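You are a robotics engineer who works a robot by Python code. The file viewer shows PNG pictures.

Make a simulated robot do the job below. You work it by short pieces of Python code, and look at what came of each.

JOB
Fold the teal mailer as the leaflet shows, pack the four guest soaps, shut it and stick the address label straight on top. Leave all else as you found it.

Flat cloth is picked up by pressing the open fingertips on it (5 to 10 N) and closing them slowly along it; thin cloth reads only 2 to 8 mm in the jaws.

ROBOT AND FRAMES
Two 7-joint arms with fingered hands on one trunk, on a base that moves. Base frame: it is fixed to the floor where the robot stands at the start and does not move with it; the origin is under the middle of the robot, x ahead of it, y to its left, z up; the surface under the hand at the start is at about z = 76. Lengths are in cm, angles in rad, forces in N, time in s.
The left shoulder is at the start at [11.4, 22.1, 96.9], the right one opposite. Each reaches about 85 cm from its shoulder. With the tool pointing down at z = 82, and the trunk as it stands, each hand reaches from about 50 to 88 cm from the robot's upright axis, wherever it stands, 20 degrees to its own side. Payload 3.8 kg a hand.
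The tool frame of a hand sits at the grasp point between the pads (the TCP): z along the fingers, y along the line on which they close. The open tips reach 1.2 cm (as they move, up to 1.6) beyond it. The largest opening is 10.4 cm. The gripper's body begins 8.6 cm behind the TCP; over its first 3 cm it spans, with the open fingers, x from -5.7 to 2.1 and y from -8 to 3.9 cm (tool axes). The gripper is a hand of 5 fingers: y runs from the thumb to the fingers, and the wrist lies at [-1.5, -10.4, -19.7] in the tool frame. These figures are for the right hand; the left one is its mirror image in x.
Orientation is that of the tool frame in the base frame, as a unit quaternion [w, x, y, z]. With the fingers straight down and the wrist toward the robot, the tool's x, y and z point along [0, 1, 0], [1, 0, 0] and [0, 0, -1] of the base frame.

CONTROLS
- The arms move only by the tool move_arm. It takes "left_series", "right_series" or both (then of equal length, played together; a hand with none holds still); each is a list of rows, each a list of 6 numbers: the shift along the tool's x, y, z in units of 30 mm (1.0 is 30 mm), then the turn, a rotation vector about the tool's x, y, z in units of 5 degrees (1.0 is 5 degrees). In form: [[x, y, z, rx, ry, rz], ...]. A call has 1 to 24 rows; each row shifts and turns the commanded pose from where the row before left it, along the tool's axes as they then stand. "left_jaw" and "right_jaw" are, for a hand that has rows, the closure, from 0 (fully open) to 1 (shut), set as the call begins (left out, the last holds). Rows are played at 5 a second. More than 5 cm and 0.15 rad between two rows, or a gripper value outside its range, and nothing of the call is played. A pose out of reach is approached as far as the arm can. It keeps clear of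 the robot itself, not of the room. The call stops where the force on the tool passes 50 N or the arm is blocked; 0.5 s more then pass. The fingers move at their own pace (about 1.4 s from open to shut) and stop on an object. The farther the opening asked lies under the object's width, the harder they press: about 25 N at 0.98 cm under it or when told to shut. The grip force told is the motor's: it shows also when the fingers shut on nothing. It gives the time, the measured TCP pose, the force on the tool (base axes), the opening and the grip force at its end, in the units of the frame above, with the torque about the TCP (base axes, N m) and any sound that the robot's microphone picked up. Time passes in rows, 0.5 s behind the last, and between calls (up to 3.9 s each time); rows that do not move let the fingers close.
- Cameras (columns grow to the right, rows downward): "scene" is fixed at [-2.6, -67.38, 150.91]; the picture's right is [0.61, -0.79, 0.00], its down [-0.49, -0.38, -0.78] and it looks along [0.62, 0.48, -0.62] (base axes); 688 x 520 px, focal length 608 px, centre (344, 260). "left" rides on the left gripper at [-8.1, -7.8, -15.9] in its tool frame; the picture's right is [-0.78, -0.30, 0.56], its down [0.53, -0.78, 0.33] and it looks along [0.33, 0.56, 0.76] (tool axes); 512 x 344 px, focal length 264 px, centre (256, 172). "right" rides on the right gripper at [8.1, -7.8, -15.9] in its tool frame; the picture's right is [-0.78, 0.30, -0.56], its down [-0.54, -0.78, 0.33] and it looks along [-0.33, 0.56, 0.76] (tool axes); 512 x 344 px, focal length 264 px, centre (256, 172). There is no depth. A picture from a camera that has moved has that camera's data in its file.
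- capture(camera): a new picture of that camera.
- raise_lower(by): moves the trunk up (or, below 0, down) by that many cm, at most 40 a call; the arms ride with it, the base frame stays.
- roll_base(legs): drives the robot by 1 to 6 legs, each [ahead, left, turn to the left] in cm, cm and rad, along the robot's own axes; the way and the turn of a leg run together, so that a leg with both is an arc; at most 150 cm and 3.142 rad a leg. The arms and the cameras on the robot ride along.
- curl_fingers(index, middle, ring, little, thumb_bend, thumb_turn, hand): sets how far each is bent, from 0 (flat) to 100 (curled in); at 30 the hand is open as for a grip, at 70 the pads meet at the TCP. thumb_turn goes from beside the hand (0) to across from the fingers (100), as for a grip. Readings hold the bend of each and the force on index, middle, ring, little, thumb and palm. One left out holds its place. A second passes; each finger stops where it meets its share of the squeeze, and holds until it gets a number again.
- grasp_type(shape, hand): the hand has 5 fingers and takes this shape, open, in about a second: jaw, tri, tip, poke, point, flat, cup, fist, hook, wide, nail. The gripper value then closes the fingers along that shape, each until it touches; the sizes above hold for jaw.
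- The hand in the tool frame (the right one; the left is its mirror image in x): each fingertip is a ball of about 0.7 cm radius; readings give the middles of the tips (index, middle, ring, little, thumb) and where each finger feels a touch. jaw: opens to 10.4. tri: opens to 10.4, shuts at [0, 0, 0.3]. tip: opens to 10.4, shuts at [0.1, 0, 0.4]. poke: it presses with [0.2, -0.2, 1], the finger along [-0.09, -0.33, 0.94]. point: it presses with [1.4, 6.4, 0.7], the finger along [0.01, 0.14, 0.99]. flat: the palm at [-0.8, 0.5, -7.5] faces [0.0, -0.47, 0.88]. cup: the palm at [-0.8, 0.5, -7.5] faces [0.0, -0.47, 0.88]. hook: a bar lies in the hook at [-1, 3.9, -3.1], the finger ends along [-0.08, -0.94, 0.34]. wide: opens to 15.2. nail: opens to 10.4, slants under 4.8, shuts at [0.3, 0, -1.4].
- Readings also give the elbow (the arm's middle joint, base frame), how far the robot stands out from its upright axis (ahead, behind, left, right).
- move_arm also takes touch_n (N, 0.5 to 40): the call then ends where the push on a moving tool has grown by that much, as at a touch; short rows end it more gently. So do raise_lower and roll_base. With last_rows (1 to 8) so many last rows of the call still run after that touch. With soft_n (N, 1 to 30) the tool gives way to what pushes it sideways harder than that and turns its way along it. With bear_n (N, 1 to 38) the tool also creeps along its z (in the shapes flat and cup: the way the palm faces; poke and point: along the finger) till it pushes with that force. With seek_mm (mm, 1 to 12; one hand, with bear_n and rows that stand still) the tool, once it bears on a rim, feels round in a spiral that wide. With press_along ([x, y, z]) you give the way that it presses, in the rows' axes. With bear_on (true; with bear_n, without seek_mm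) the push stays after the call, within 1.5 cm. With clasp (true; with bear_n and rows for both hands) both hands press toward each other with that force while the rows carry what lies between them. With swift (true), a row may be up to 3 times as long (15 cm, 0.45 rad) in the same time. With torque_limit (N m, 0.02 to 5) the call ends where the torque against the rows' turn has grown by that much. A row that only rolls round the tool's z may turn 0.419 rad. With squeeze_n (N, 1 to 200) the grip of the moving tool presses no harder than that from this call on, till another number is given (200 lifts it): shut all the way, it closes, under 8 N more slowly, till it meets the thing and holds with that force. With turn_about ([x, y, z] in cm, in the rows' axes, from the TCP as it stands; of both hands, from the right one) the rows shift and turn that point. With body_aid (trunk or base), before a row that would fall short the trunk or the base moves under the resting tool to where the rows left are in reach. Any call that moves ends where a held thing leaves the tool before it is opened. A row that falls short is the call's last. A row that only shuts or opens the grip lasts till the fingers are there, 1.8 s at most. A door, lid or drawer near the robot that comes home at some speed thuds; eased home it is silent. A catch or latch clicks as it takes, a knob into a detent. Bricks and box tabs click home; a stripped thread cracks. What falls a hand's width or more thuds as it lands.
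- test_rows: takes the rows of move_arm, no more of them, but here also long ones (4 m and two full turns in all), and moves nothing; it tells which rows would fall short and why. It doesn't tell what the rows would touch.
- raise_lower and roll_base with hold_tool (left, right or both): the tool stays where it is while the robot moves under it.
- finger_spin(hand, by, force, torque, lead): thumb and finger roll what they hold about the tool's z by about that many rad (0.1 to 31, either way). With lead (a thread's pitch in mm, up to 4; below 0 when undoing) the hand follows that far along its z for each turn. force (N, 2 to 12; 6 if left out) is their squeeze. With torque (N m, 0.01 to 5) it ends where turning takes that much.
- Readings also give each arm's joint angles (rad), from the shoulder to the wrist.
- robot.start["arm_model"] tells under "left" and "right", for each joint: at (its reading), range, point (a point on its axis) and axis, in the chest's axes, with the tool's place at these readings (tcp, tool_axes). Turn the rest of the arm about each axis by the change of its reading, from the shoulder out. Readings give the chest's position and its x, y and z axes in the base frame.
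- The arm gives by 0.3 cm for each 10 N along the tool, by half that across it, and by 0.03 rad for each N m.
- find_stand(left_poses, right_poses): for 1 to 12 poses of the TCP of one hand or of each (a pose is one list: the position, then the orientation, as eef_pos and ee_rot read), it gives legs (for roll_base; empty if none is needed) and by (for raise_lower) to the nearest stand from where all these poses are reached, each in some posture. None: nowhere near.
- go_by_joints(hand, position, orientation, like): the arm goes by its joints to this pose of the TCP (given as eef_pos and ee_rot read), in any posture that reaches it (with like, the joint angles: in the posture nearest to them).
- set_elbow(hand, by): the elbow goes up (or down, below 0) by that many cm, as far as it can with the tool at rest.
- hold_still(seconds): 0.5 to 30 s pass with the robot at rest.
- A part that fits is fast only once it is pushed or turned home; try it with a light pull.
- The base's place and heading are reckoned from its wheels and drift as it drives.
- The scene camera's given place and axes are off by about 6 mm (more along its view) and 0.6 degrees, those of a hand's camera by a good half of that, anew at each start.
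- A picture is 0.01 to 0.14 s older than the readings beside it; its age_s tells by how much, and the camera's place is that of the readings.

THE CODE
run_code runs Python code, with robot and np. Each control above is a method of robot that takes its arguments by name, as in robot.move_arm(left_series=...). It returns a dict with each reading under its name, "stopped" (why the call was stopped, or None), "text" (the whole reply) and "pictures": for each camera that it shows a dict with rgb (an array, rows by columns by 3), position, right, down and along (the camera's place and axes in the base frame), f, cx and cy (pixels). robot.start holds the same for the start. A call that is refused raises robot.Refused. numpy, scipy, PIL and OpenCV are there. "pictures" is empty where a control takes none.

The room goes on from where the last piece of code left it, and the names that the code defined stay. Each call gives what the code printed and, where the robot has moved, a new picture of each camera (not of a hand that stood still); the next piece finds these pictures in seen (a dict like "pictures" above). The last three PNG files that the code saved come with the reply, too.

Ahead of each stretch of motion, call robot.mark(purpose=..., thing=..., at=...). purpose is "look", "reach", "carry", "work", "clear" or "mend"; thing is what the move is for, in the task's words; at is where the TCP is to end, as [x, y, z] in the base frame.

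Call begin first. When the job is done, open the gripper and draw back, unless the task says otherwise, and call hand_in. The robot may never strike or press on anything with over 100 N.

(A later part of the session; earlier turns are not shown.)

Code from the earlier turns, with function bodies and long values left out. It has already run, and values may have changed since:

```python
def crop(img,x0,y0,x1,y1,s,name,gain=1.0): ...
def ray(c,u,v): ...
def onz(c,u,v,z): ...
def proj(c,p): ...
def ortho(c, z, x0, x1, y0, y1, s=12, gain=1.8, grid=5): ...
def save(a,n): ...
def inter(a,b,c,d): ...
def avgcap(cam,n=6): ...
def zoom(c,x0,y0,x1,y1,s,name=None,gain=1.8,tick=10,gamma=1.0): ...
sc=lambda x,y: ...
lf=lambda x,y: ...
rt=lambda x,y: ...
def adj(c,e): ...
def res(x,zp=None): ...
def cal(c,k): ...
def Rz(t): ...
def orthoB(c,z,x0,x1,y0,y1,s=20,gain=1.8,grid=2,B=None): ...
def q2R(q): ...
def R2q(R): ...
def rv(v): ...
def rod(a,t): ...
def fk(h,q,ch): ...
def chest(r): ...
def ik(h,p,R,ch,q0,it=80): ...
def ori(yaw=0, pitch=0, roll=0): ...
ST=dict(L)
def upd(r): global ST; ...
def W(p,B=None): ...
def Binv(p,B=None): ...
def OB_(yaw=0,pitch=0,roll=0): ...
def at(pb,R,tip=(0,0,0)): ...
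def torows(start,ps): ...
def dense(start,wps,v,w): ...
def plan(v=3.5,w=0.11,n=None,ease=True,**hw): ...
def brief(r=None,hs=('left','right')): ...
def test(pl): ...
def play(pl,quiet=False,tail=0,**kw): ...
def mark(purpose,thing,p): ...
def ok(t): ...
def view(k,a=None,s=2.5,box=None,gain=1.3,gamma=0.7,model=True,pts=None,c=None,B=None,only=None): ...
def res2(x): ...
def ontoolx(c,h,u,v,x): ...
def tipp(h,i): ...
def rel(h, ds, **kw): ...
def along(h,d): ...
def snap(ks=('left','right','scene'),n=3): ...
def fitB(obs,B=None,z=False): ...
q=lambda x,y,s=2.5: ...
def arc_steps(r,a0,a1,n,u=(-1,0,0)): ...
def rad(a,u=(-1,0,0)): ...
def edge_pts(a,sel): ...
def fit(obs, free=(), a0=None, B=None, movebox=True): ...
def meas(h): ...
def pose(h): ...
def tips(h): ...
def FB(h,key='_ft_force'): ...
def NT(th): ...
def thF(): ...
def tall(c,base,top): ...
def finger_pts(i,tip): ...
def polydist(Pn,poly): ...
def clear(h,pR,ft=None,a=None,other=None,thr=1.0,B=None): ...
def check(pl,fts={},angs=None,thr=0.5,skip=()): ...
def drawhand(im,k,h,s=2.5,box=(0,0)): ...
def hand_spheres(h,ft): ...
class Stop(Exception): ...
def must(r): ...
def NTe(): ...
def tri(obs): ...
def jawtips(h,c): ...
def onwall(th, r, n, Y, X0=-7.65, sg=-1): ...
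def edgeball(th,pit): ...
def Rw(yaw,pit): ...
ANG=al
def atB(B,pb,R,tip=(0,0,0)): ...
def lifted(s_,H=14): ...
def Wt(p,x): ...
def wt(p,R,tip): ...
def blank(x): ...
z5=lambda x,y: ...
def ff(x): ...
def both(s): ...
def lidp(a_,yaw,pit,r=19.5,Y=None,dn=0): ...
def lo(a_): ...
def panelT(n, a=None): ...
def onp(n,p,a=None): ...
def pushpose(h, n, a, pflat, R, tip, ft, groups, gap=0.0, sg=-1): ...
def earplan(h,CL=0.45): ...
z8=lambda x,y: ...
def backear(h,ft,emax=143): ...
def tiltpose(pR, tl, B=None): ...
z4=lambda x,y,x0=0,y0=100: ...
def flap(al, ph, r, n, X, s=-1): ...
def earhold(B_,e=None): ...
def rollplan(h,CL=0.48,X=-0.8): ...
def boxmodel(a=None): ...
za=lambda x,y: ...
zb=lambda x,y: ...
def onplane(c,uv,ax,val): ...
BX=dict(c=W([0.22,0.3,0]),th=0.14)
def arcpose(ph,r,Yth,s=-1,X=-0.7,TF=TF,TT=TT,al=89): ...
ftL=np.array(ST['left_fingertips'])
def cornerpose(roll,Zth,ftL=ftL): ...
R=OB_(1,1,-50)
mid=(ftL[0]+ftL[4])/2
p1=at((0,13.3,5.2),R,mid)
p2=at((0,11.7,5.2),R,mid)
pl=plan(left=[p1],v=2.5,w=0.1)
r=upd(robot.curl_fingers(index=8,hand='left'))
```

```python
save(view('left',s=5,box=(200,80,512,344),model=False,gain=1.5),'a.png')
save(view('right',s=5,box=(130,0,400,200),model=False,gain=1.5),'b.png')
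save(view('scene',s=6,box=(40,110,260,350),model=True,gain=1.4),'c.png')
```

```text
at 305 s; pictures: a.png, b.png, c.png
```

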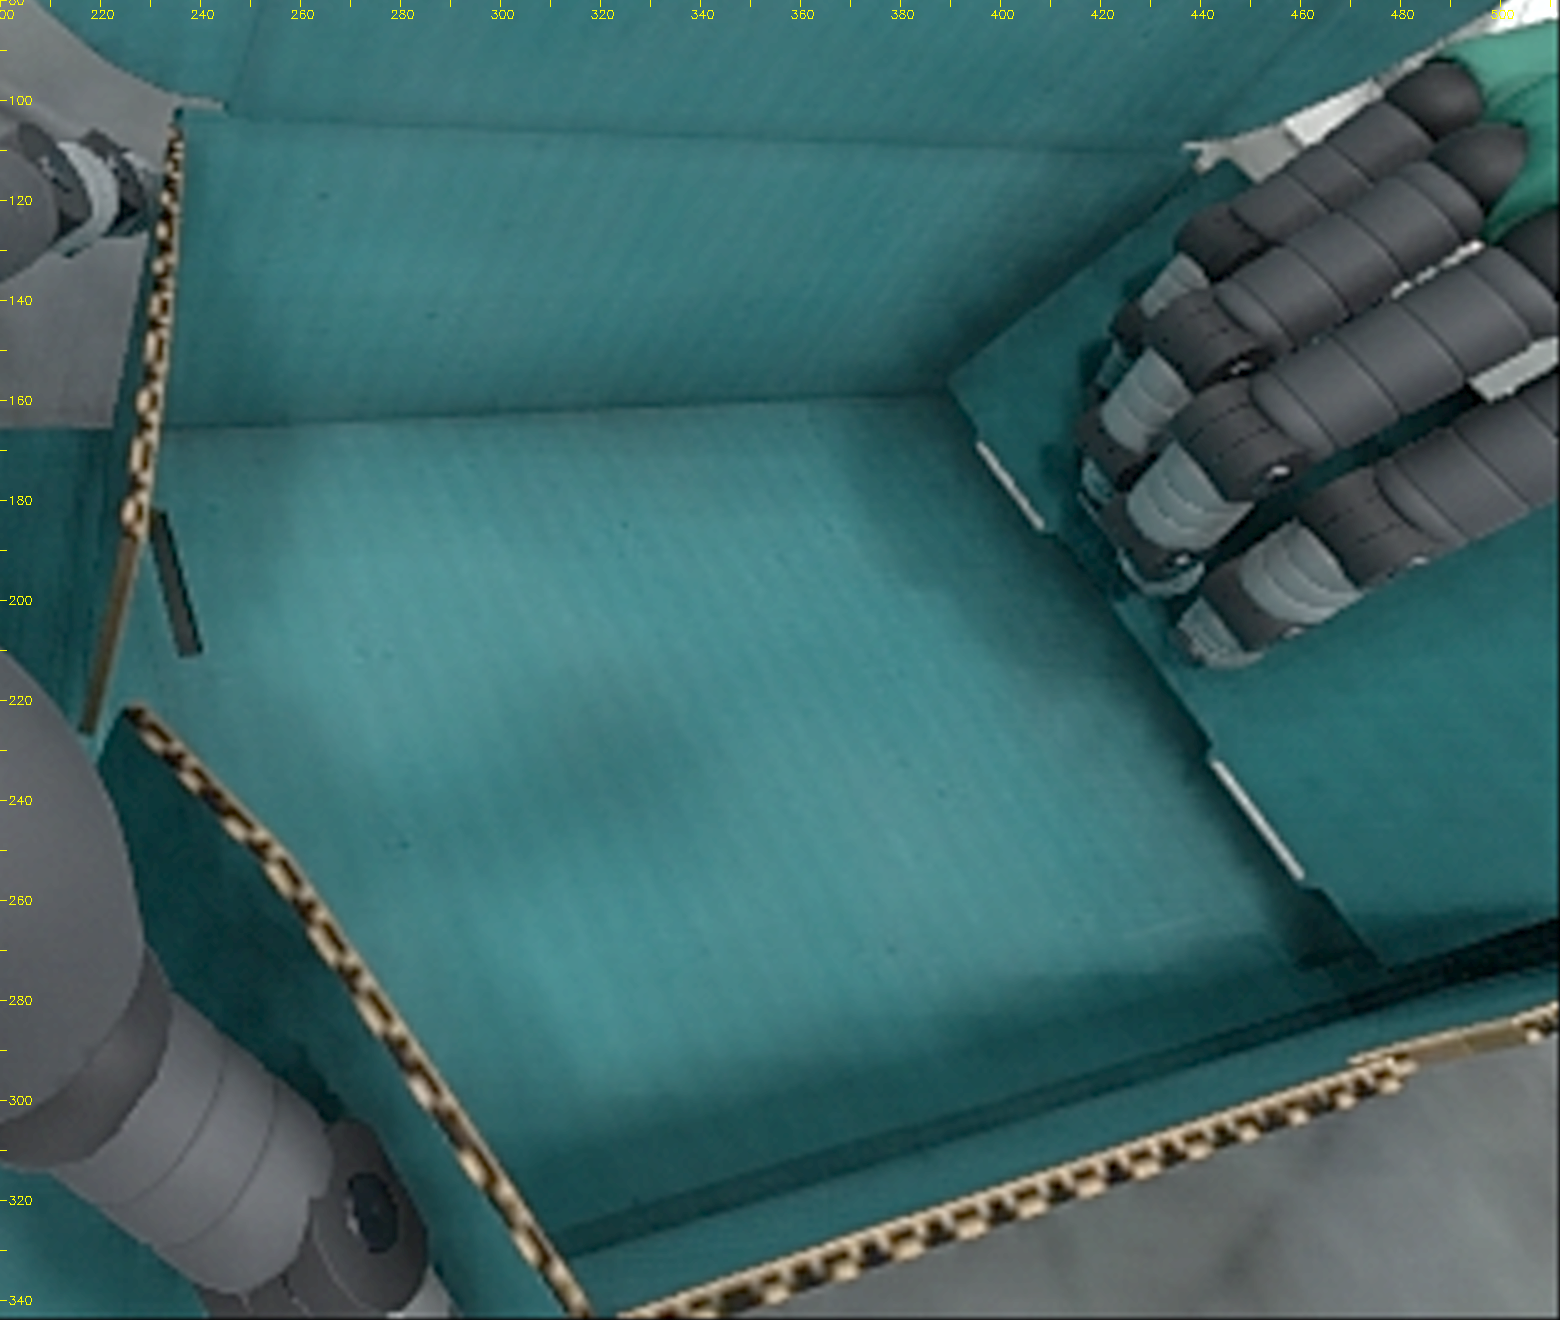

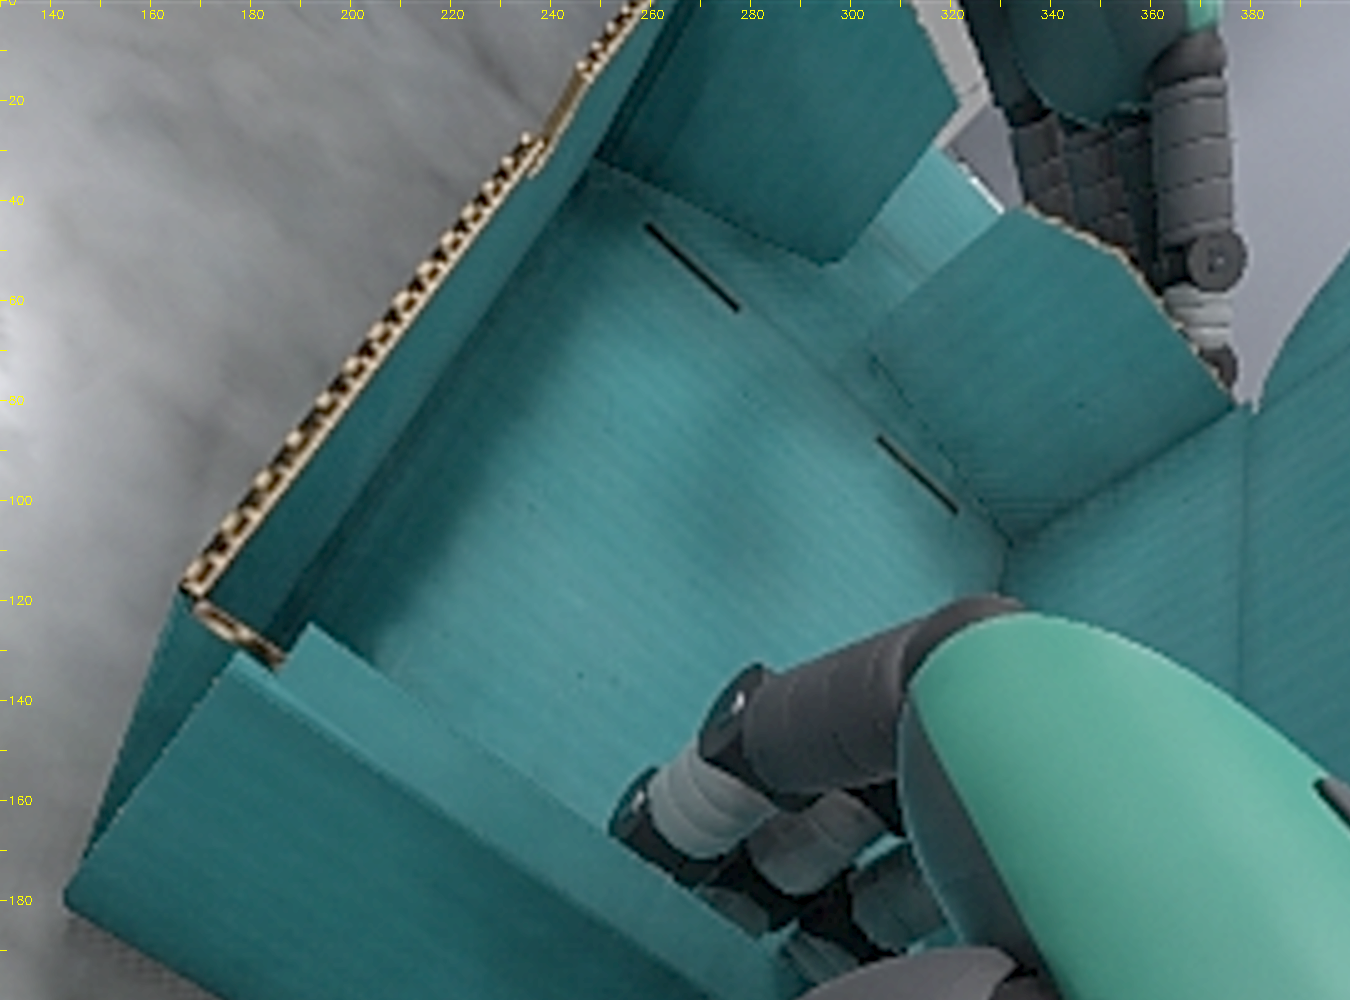

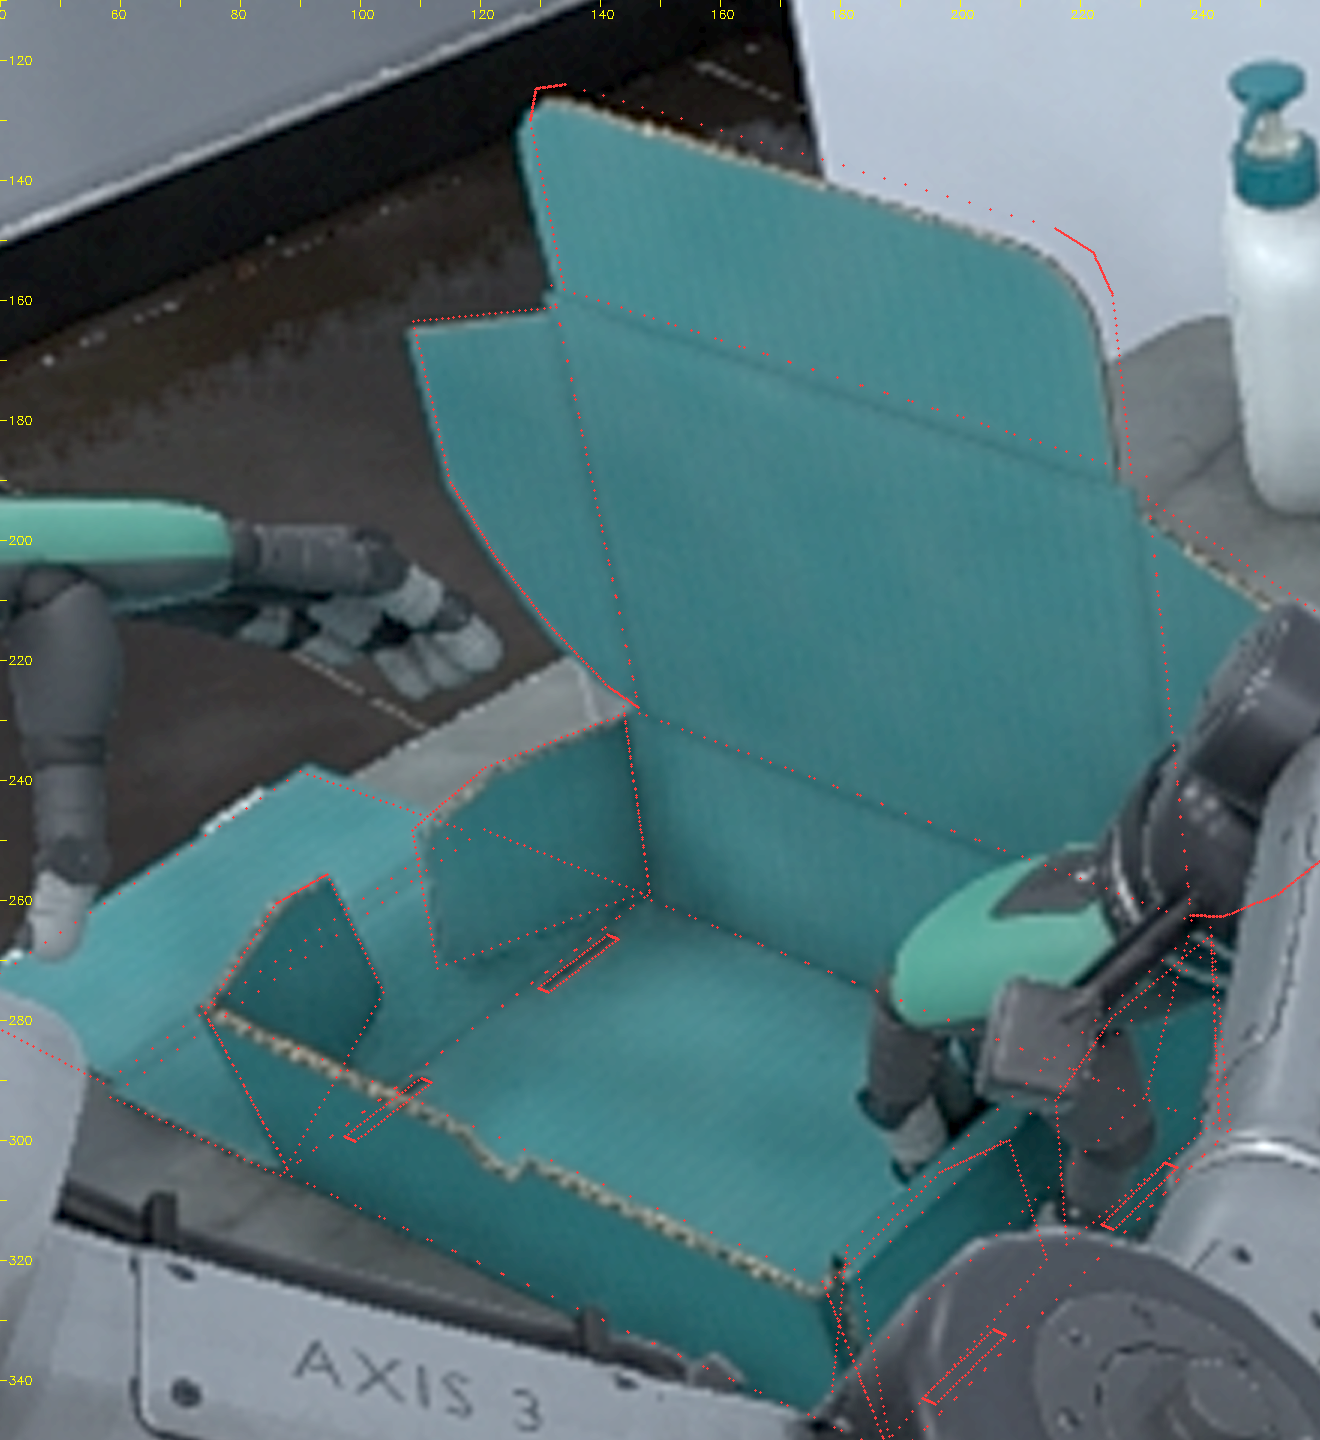

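```python
snap(('scene',))
obs=[('left','slotL1',0,(240.4,210.4)),('left','slotL1',1,(232.8,182)),('left','B',(0,3),(233,166)),('left','B',(0,3),(388,158.6)),
('left','B',(1,2),(248,103.4)),('left','B',(1,2),(434,110.4)),('left','F',(1,2),(326,342)),('left','F',(1,2),(480,291.6)),
('right','slotL-1','c',(268.4,53.4)),('right','slotL1','c',(313.4,95)),('right','F',(1,2),(171,118)),('right','F',(1,2),(236,34)),('right','B',2,(377,80.6))]
b,a=fit(obs,('F','B'))
b2,a2=fit([o for o in obs if o[0]=='left'],('F','B'))
print(ST['left_fingertips'])
save(view('scene',a=a,B=b,s=6,box=(40,110,260,350),model=True,gain=1.4),'c.png')
```

```text
box [43.98  7.02 76.28] 0.126 {'F': np.float64(83.7), 'B': np.float64(88.9)} res [ 0.2 -0.2  0.3  0.  -0.7 -1.5 -0.  -1.  -0.4 -1.  -0.5  0.  -1.1 -1.   0.4  1.7  0.4 -2.9]
box [43.84  7.07 76.28] 0.117 {'F': np.float64(83.9), 'B': np.float64(88.7)} res [-0.1  0.2  0.2  0.3 -0.4 -0.3  0.1 -0.1 -0.2  0.3]
[[-1.05, 8.46, -1.3], [1.13, 10.6, -1.88], [3.37, 9.82, -2.42], [5.37, 7.54, -3.72], [0.06, -8.4, -1.44]]
at 305 s; pictures: c.png
```

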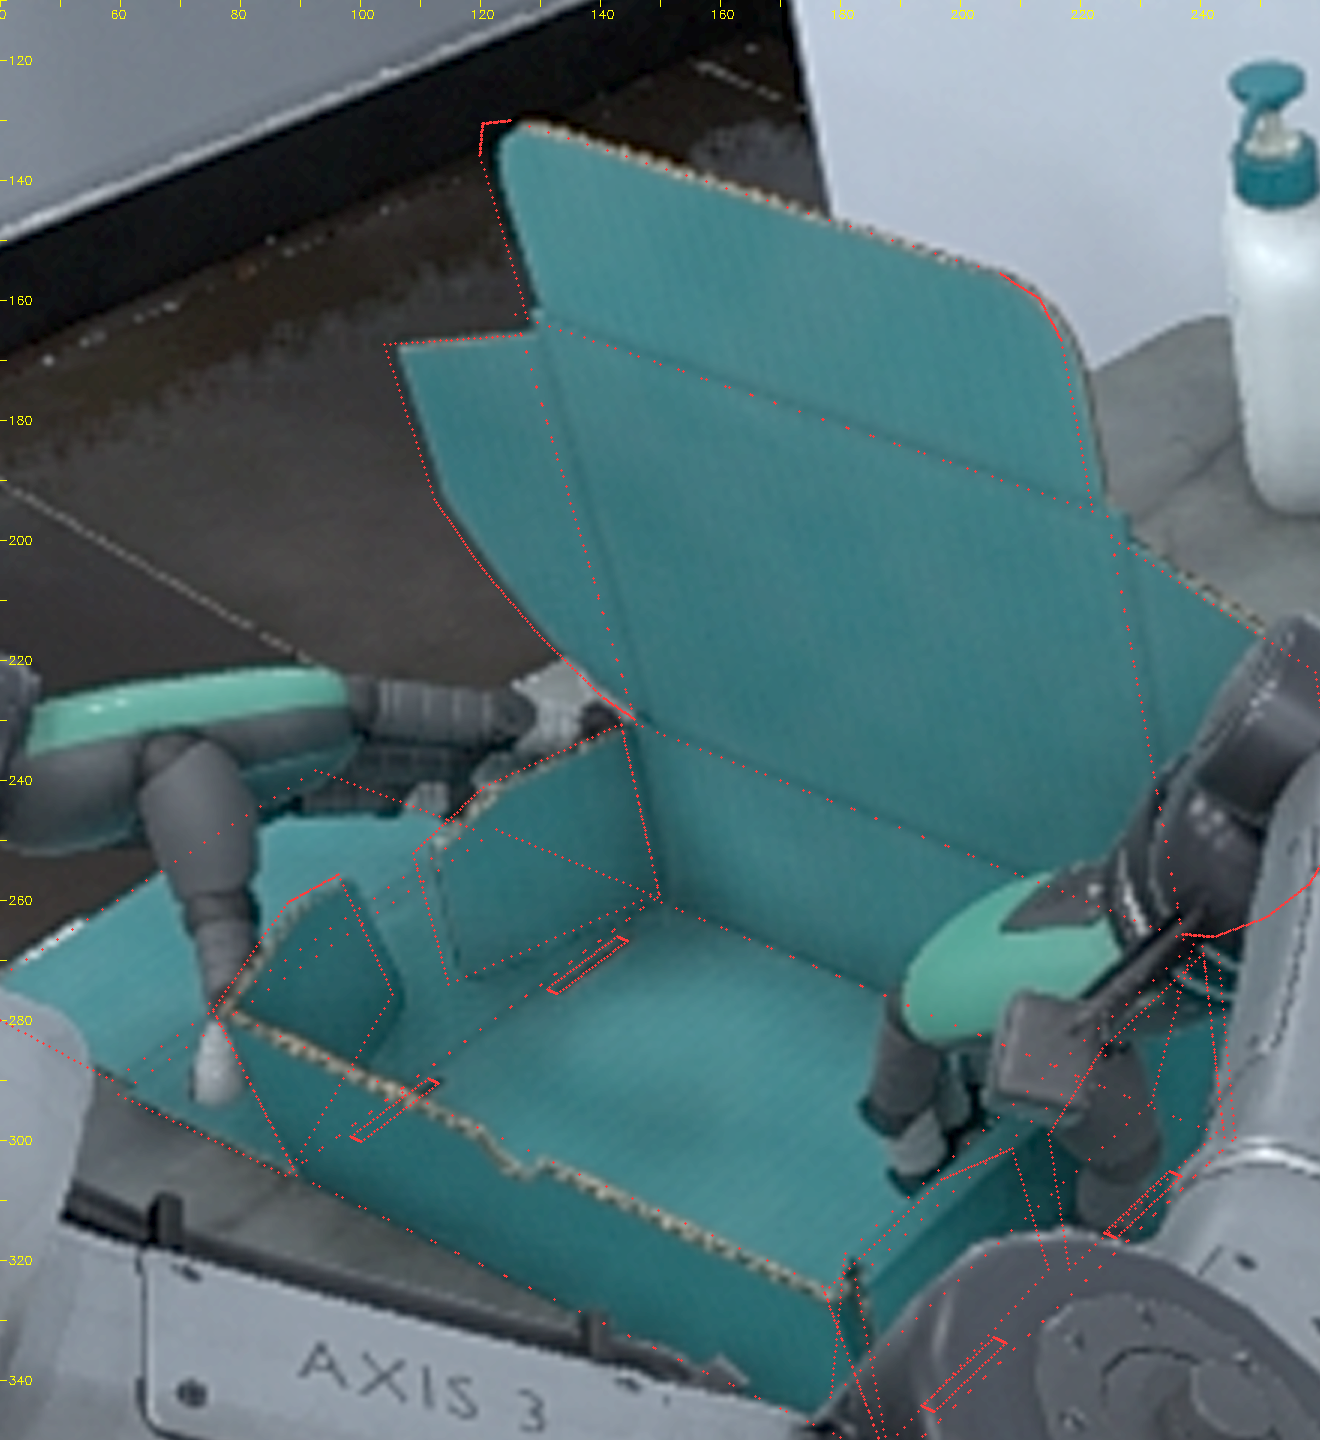

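```python
BX.update(b); ANG.update(F=83.7,B=88.5,lid=2.5)
mark('work','mailer front and back walls',pose('left')[0])
r=upd(robot.curl_fingers(thumb_bend=6,hand='left')); brief(r); print(np.round(tips('left'),2),ST['left_bend'])
snap(('left','right'))
save(view('left'),'b.png'); save(view('right'),'c.png')
```

```text
t 306.6 stopped: None
  left B [-0.21 10.81  3.52] F [-0.1, 2.4, 1.3] T [-0.01, -0.02, 0.1] gap 15.09 ff [2.4, 0.1, 0.1, 0.0, 1.2, 0.0] q [0.08, 1.06, -0.76, 1.79, 0.88, -0.05, 1.04]
  right B [ -0.34 -11.99   2.83] F [0.0, -2.0, 1.3] T [0.01, 0.02, 0.03] gap 2.72 ff [1.0, 0.1, 0.0, 0.0, 3.1, 0.0] q [0.79, 0.5, -1.06, 1.31, 1.52, -1.13, -1.24]
   ['left_mean force: [-0.5, 1.55, 0.74]', 'left_touch: [[-1.18, 8.31, -1.06], -, -, -, [0.37, -7.64, -0.49]]', 'right_mean force: [0.17, -1.41, 0.88]', 'right_touch: [[0.56, 2.59, 0.67], -, -, -, [-0.03, -0.39, 0.33]]', 'stops so far: 1, the hardest at 52 N']
[[ 8.39 11.62  5.34]
 [10.3  13.42  4.08]
 [ 9.47 15.25  2.7 ]
 [ 7.12 17.45  1.98]
 [-8.16 11.89  3.53]] [9.0, 0.0, 0.0, 0.0, 8.0, 100.0]
at 307 s; pictures: scene, left, b.png, c.png
```

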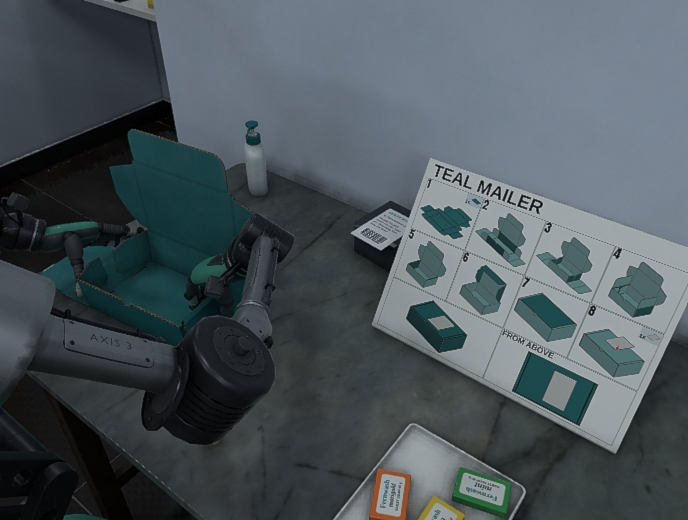

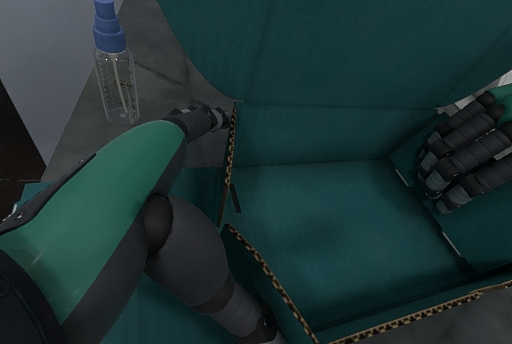

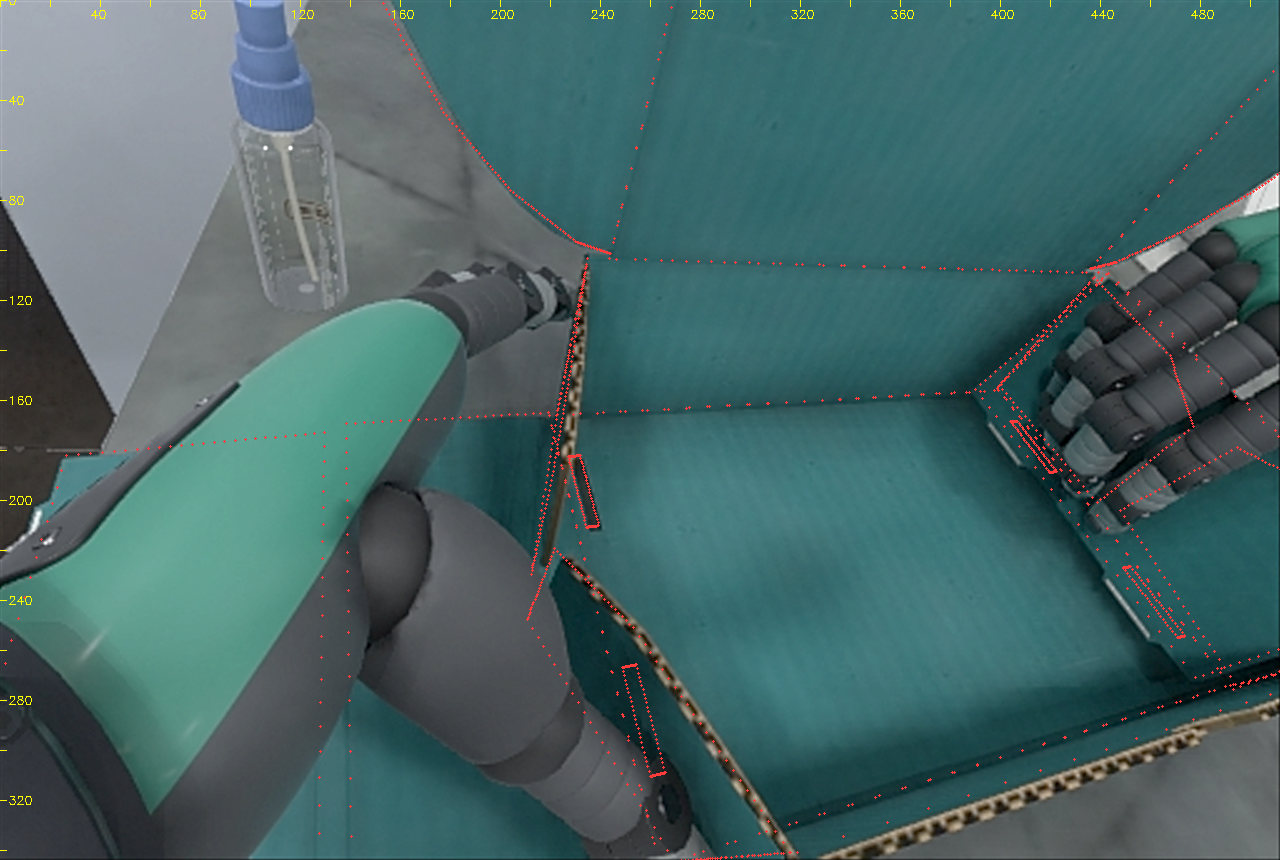

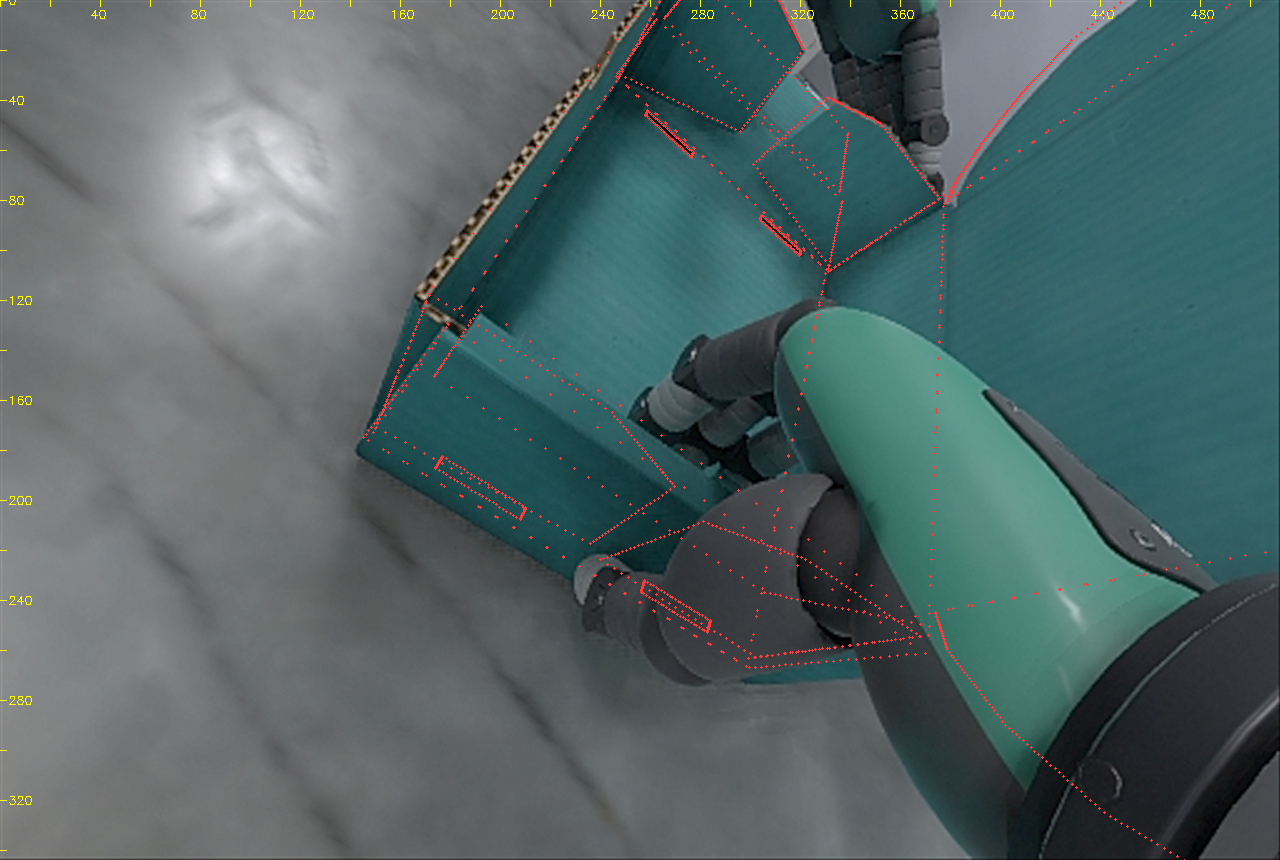

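```python
snap(('scene',),5)
p,R=pose('left'); print(ST['left_fingertips'])
tc=[Binv(p+R@np.array(t)) for t in ST['left_touch'] if t]; print(np.round(tc,2))
save(view('scene',s=12,box=(50,215,160,315),model=False,gain=1.3,pts=[tips('left')[4],tips('left')[0]]+tc),'a.png')
save(view('left',s=8,box=(220,240,350,344),model=True,gain=1.5,pts=[tips('left')[4],tips('left')[0]]+tc),'b.png')
save(view('left',s=10,box=(170,80,270,170),model=True,gain=1.5,pts=[tips('left')[4],tips('left')[0]]+tc),'c.png')
```

```text
[[-0.97, 8.65, -1.39], [1.13, 10.6, -1.88], [3.37, 9.82, -2.42], [5.37, 7.54, -3.72], [0.78, -7.91, -1.05]]
[[ 8.07 11.13  5.23]
 [-7.87 11.17  3.44]]
at 307 s; pictures: a.png, b.png, c.png
```

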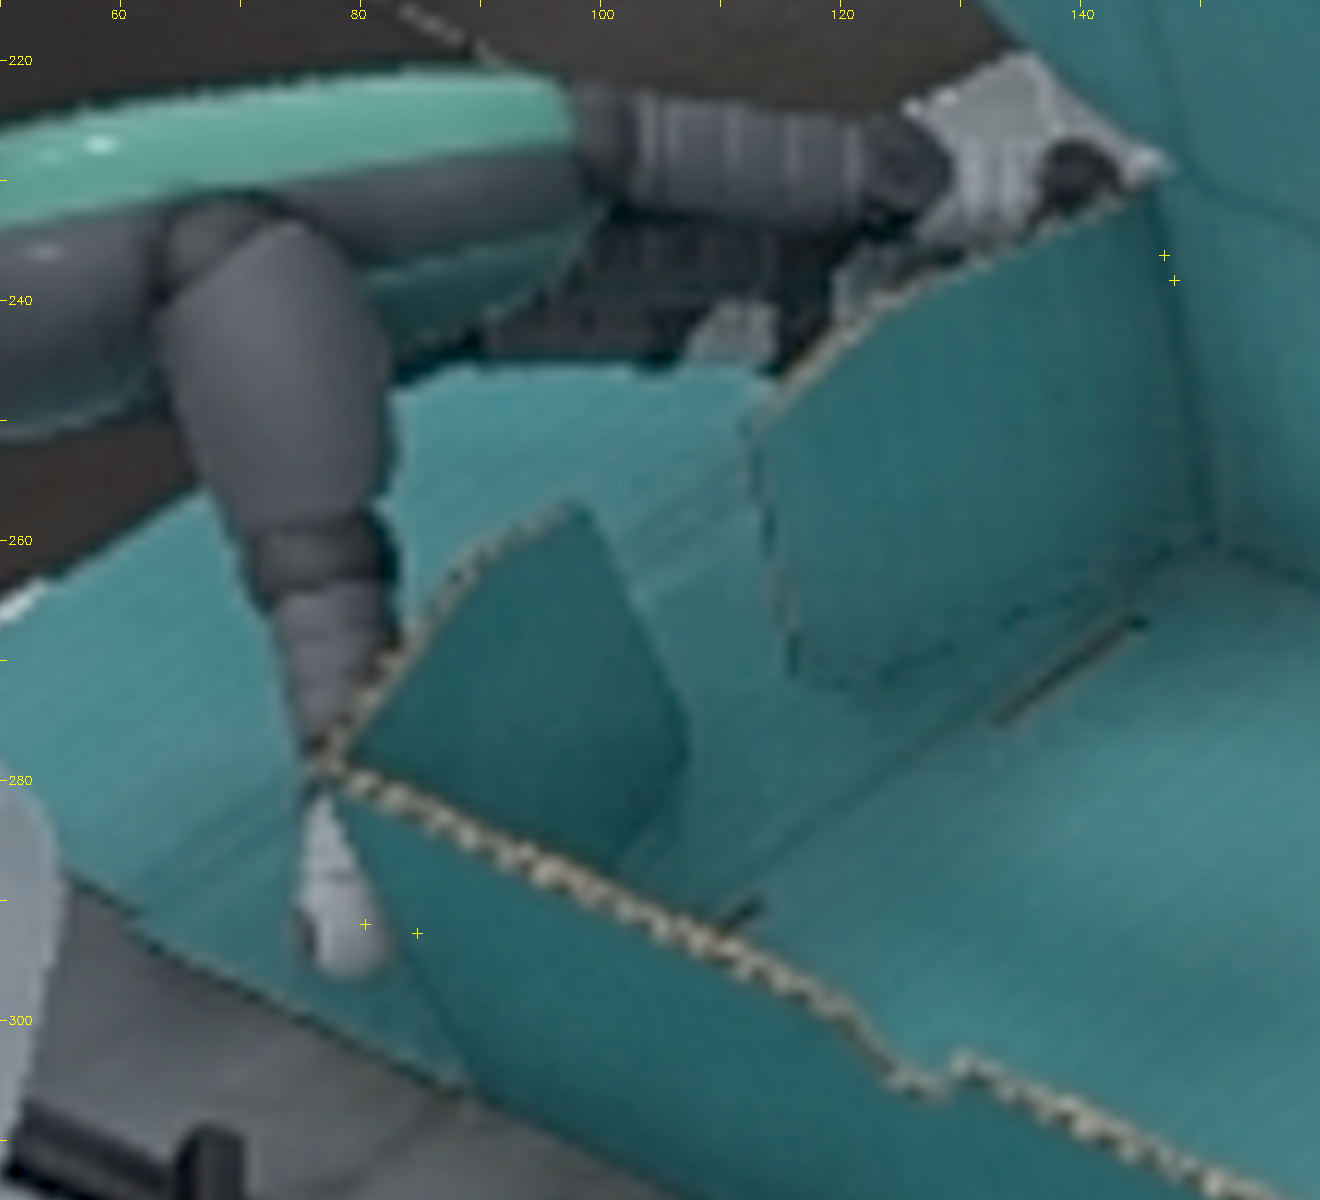

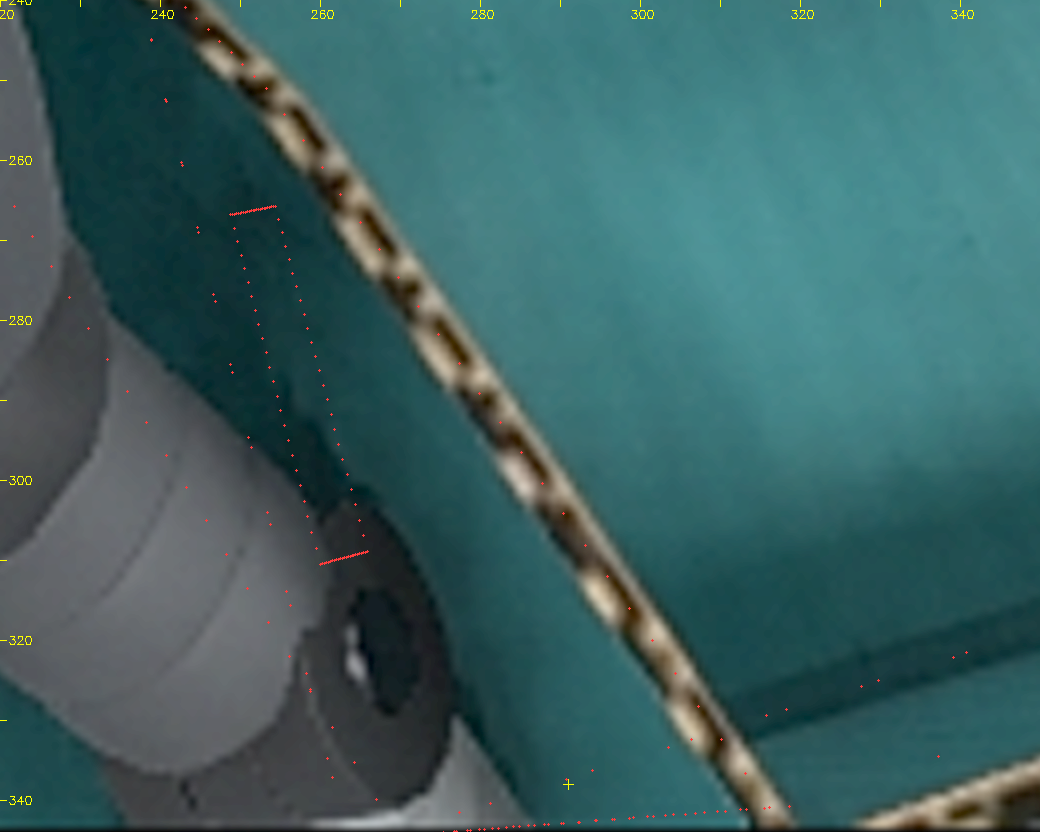

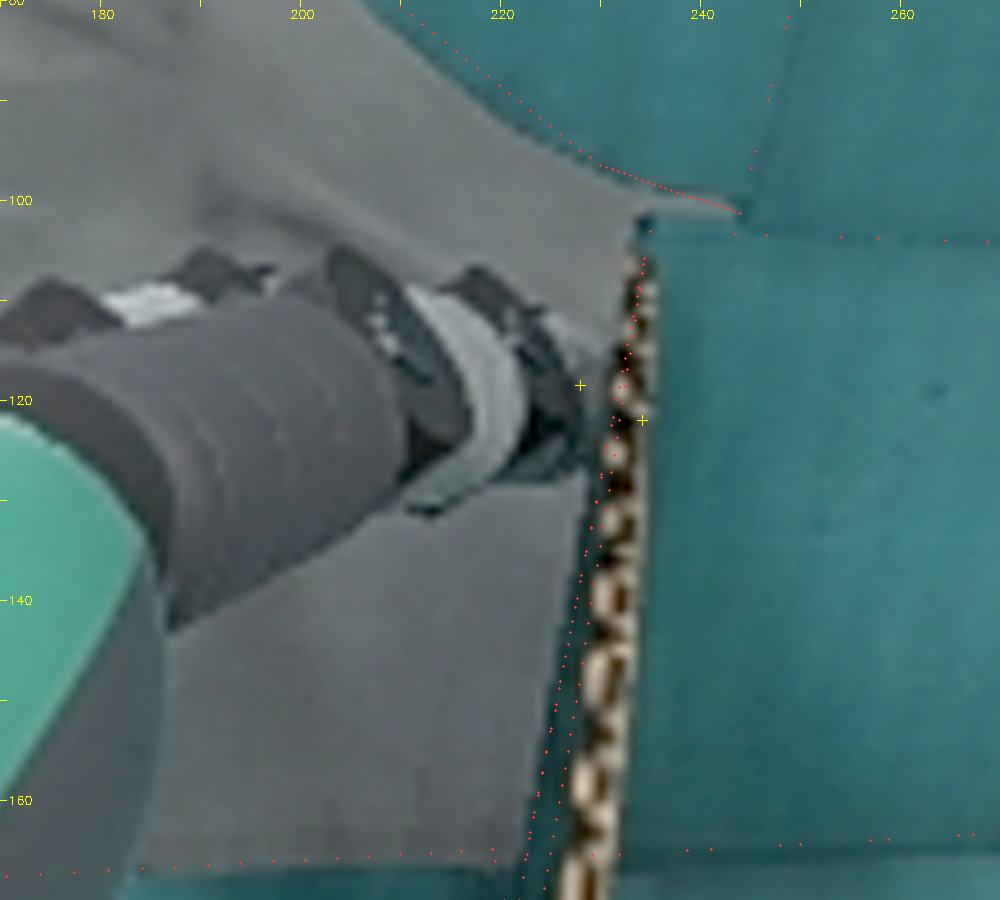

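```python
def tch(h):
    p,R=meas(h); return [None if not t else np.round(Binv(p+R@np.array(t)),2).tolist() for t in ST[h+'_touch']]
def stl(h='left'): print('  tips',np.round(tips(h)[[0,1,4]],2).tolist(),'touch',tch(h),'ff',ST[h+'_finger forces'],'bend',ST[h+'_bend'])
mark('mend','mailer front and back walls',pose('left')[0])
r=upd(robot.curl_fingers(thumb_bend=0,index=5,hand='left')); stl()
r=rel('left',[(-0.3,0,0),(0,-0.25,0),(0,-0.25,0),(0,0,0)]); stl()
snap(('left','right'))
save(view('left'),'b.png'); save(view('right'),'c.png')
```

```text
tips [[8.74, 11.87, 5.63], [10.19, 13.39, 3.93], [-7.84, 12.59, 2.43]] touch [[7.96, 11.2, 5.15], None, None, None, [-7.99, 11.26, 3.44]] ff [0.0, 0.0, 0.0, 0.0, 0.1, 0.0] bend [5.0, 0.0, 0.0, 0.0, 0.0, 100.0]
t 309.6 stopped: None
  left B [-0.67 10.69  3.38] F [-0.7, 1.4, -0.5] T [-0.05, 0.08, 0.13] gap 15.58 ff [1.7, 0.1, 0.0, 0.0, 0.0, 0.0] q [0.03, 1.03, -0.71, 1.8, 0.85, -0.07, 1.03]
   ['left_touch: [[-1.68, 9.09, -1.58], -, -, -, -]', 'right_touch: [[0.66, 2.7, 0.6], -, -, -, [0.01, -0.36, 0.23]]', "left joints allow a turn about the tool's z of: [5.585, -2.967]", 'stops so far: 1, the hardest at 52 N']
  tips [[8.49, 11.83, 5.72], [9.83, 13.28, 3.87], [-8.18, 12.33, 2.3]] touch [[8.38, 11.18, 5.81], None, None, None, None] ff [1.7, 0.1, 0.0, 0.0, 0.0, 0.0] bend [3.0, 0.0, 0.0, 0.0, 0.0, 100.0]
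at 310 s; pictures: scene, left, b.png, c.png
```

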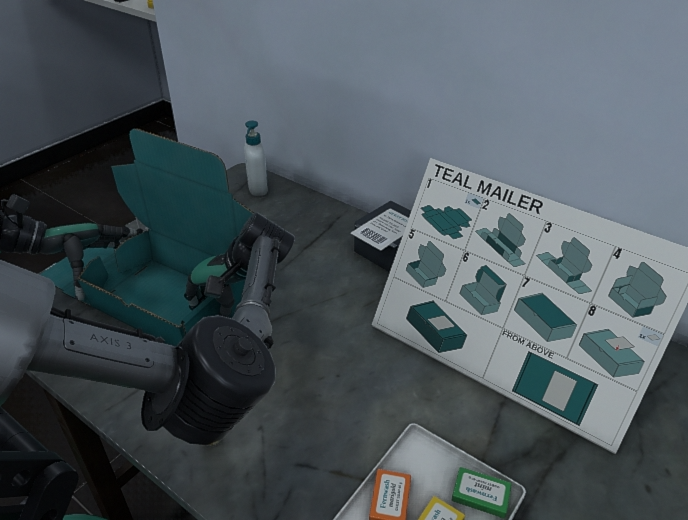

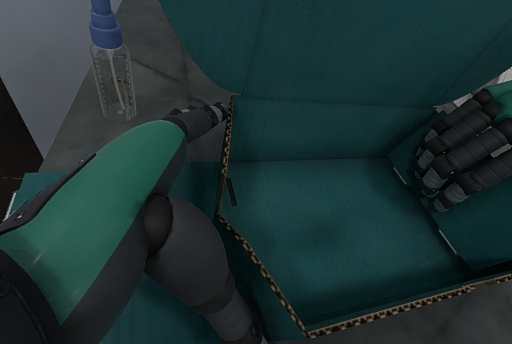

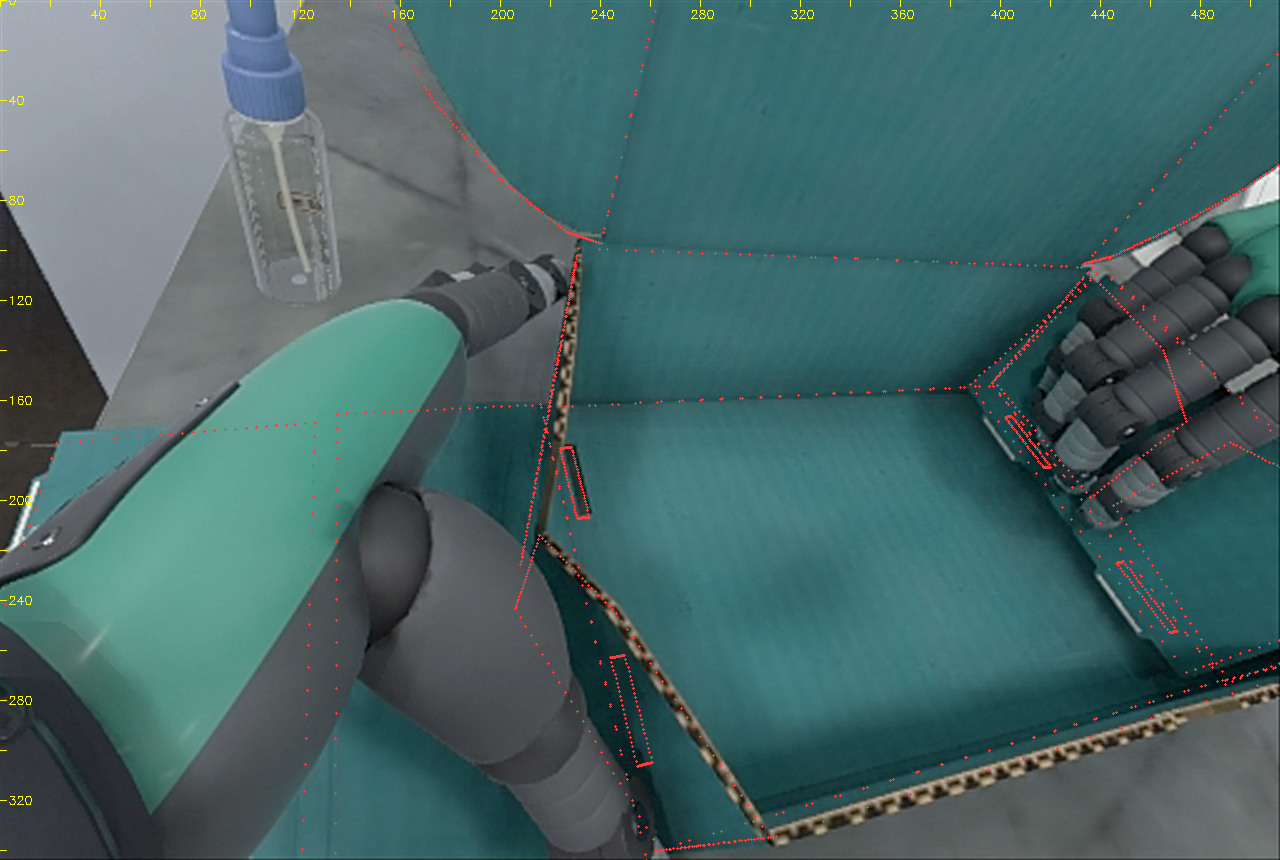

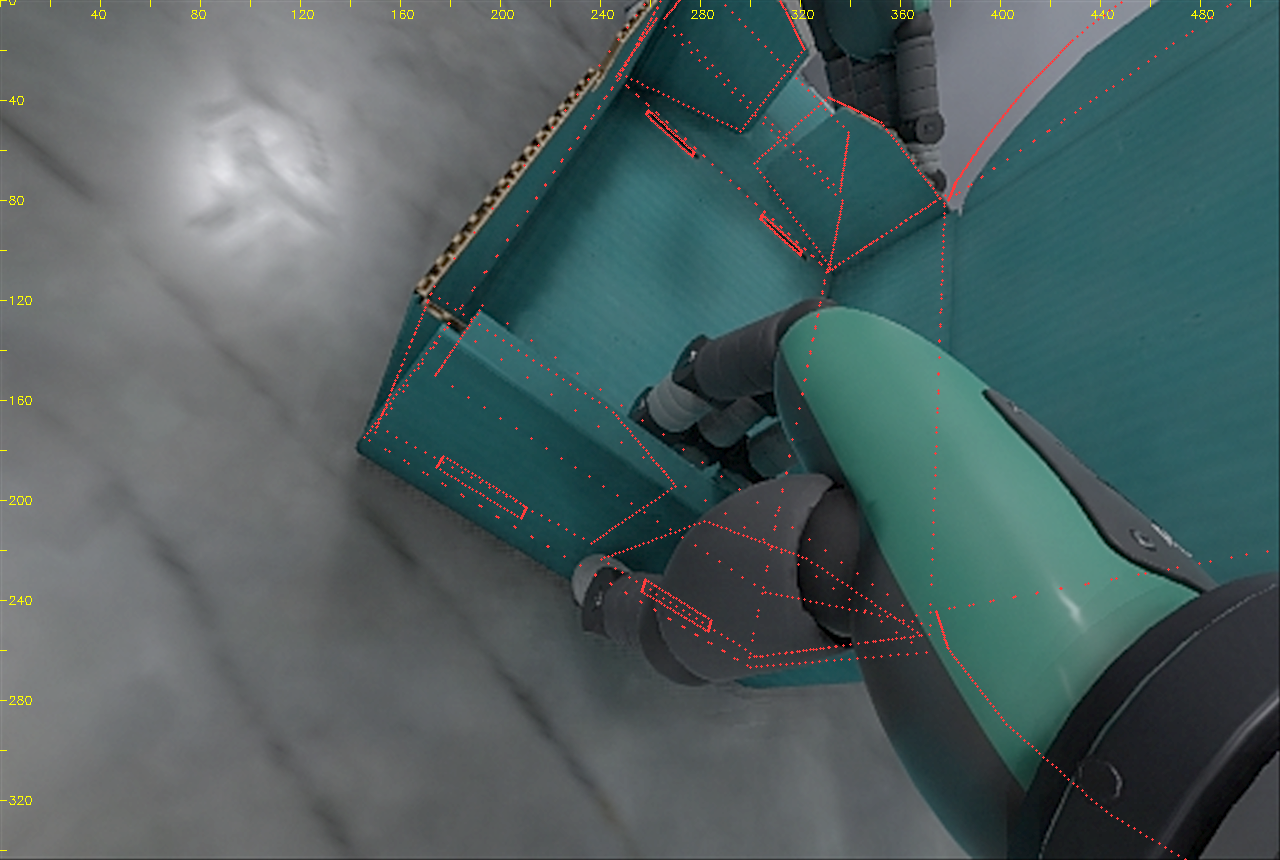

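```python
ftW=np.array([[-0.57,8.15,-1.43],[1.09,8.26,-1.35],[2.84,7.83,-1.33],[4.53,7.33,-3.3],[-0.07,-8.17,-1.31]])
ANG.update(B=85)
R=OB_(0.5,-1.5,-55); mid=(ftW[0]+ftW[4])/2
p1=at((0,13.0,5.7),R,mid); p2=at((0,11.3,5.7),R,mid)
print(np.round(Binv(ftW@R.T+p2[0]),2).tolist()); print(clear('left',p1,ftW))
mark('mend','mailer front and back walls',p2[0])
r=must(play(plan(left=[p1],v=1.2,w=0.08),quiet=True))
r=upd(robot.grasp_type(shape='wide',hand='left')); stl()
r=play(plan(left=[p2],v=0.25,ease=False),touch_n=5); stl()
snap(('left','right'))
save(view('left'),'b.png'); save(view('right'),'c.png')
```

```text
[[8.16, 11.28, 5.73], [8.23, 12.16, 4.32], [7.75, 13.15, 2.88], [7.22, 15.73, 2.64], [-8.16, 11.32, 5.67]]
{'tht-eFL': 0.5, 'f0t-eBL': 0.6, 'tht-F': 0.7, 'f0t-B': 0.7, 'th-eFL': 1.0}
  tips [[8.19, 12.81, 5.84], [8.14, 13.52, 4.32], [-8.48, 13.04, 5.83]] touch [[9.04, 12.18, 6.73], None, None, None, None] ff [0.0, 0.0, 0.0, 0.0, 0.0, 0.1] bend [13.0, 16.0, 12.0, 1.0, 0.0, 100.0]
t 313.2 stopped: None
  left B [ 0.15 10.41  4.7 ] F [-0.1, 4.6, 1.1] T [-0.03, -0.02, -0.03] gap 15.13 ff [2.0, 0.0, 0.1, 0.0, 2.2, 0.1] q [0.48, 1.16, -1.23, 1.74, 0.94, 0.13, 1.21]
   ['left_touch: [[-0.84, 8.33, -1.07], -, -, -, [-0.29, -7.83, -1.2]]', 'right_touch: [[0.59, 2.66, 0.57], -, -, -, [0.06, -0.6, 0.22]]', "left joints allow a turn about the tool's z of: [5.76, 0.0]", 'stops so far: 1, the hardest at 52 N']
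  tips [[8.57, 11.55, 5.84], [8.4, 12.26, 4.4], [-8.27, 11.72, 5.77]] touch [[8.51, 11.0, 5.86], None, None, None, [-7.65, 11.29, 5.84]] ff [2.0, 0.0, 0.1, 0.0, 2.2, 0.1] bend [13.0, 16.0, 12.0, 0.0, 0.0, 100.0]
at 313 s; pictures: scene, left, b.png, c.png
```

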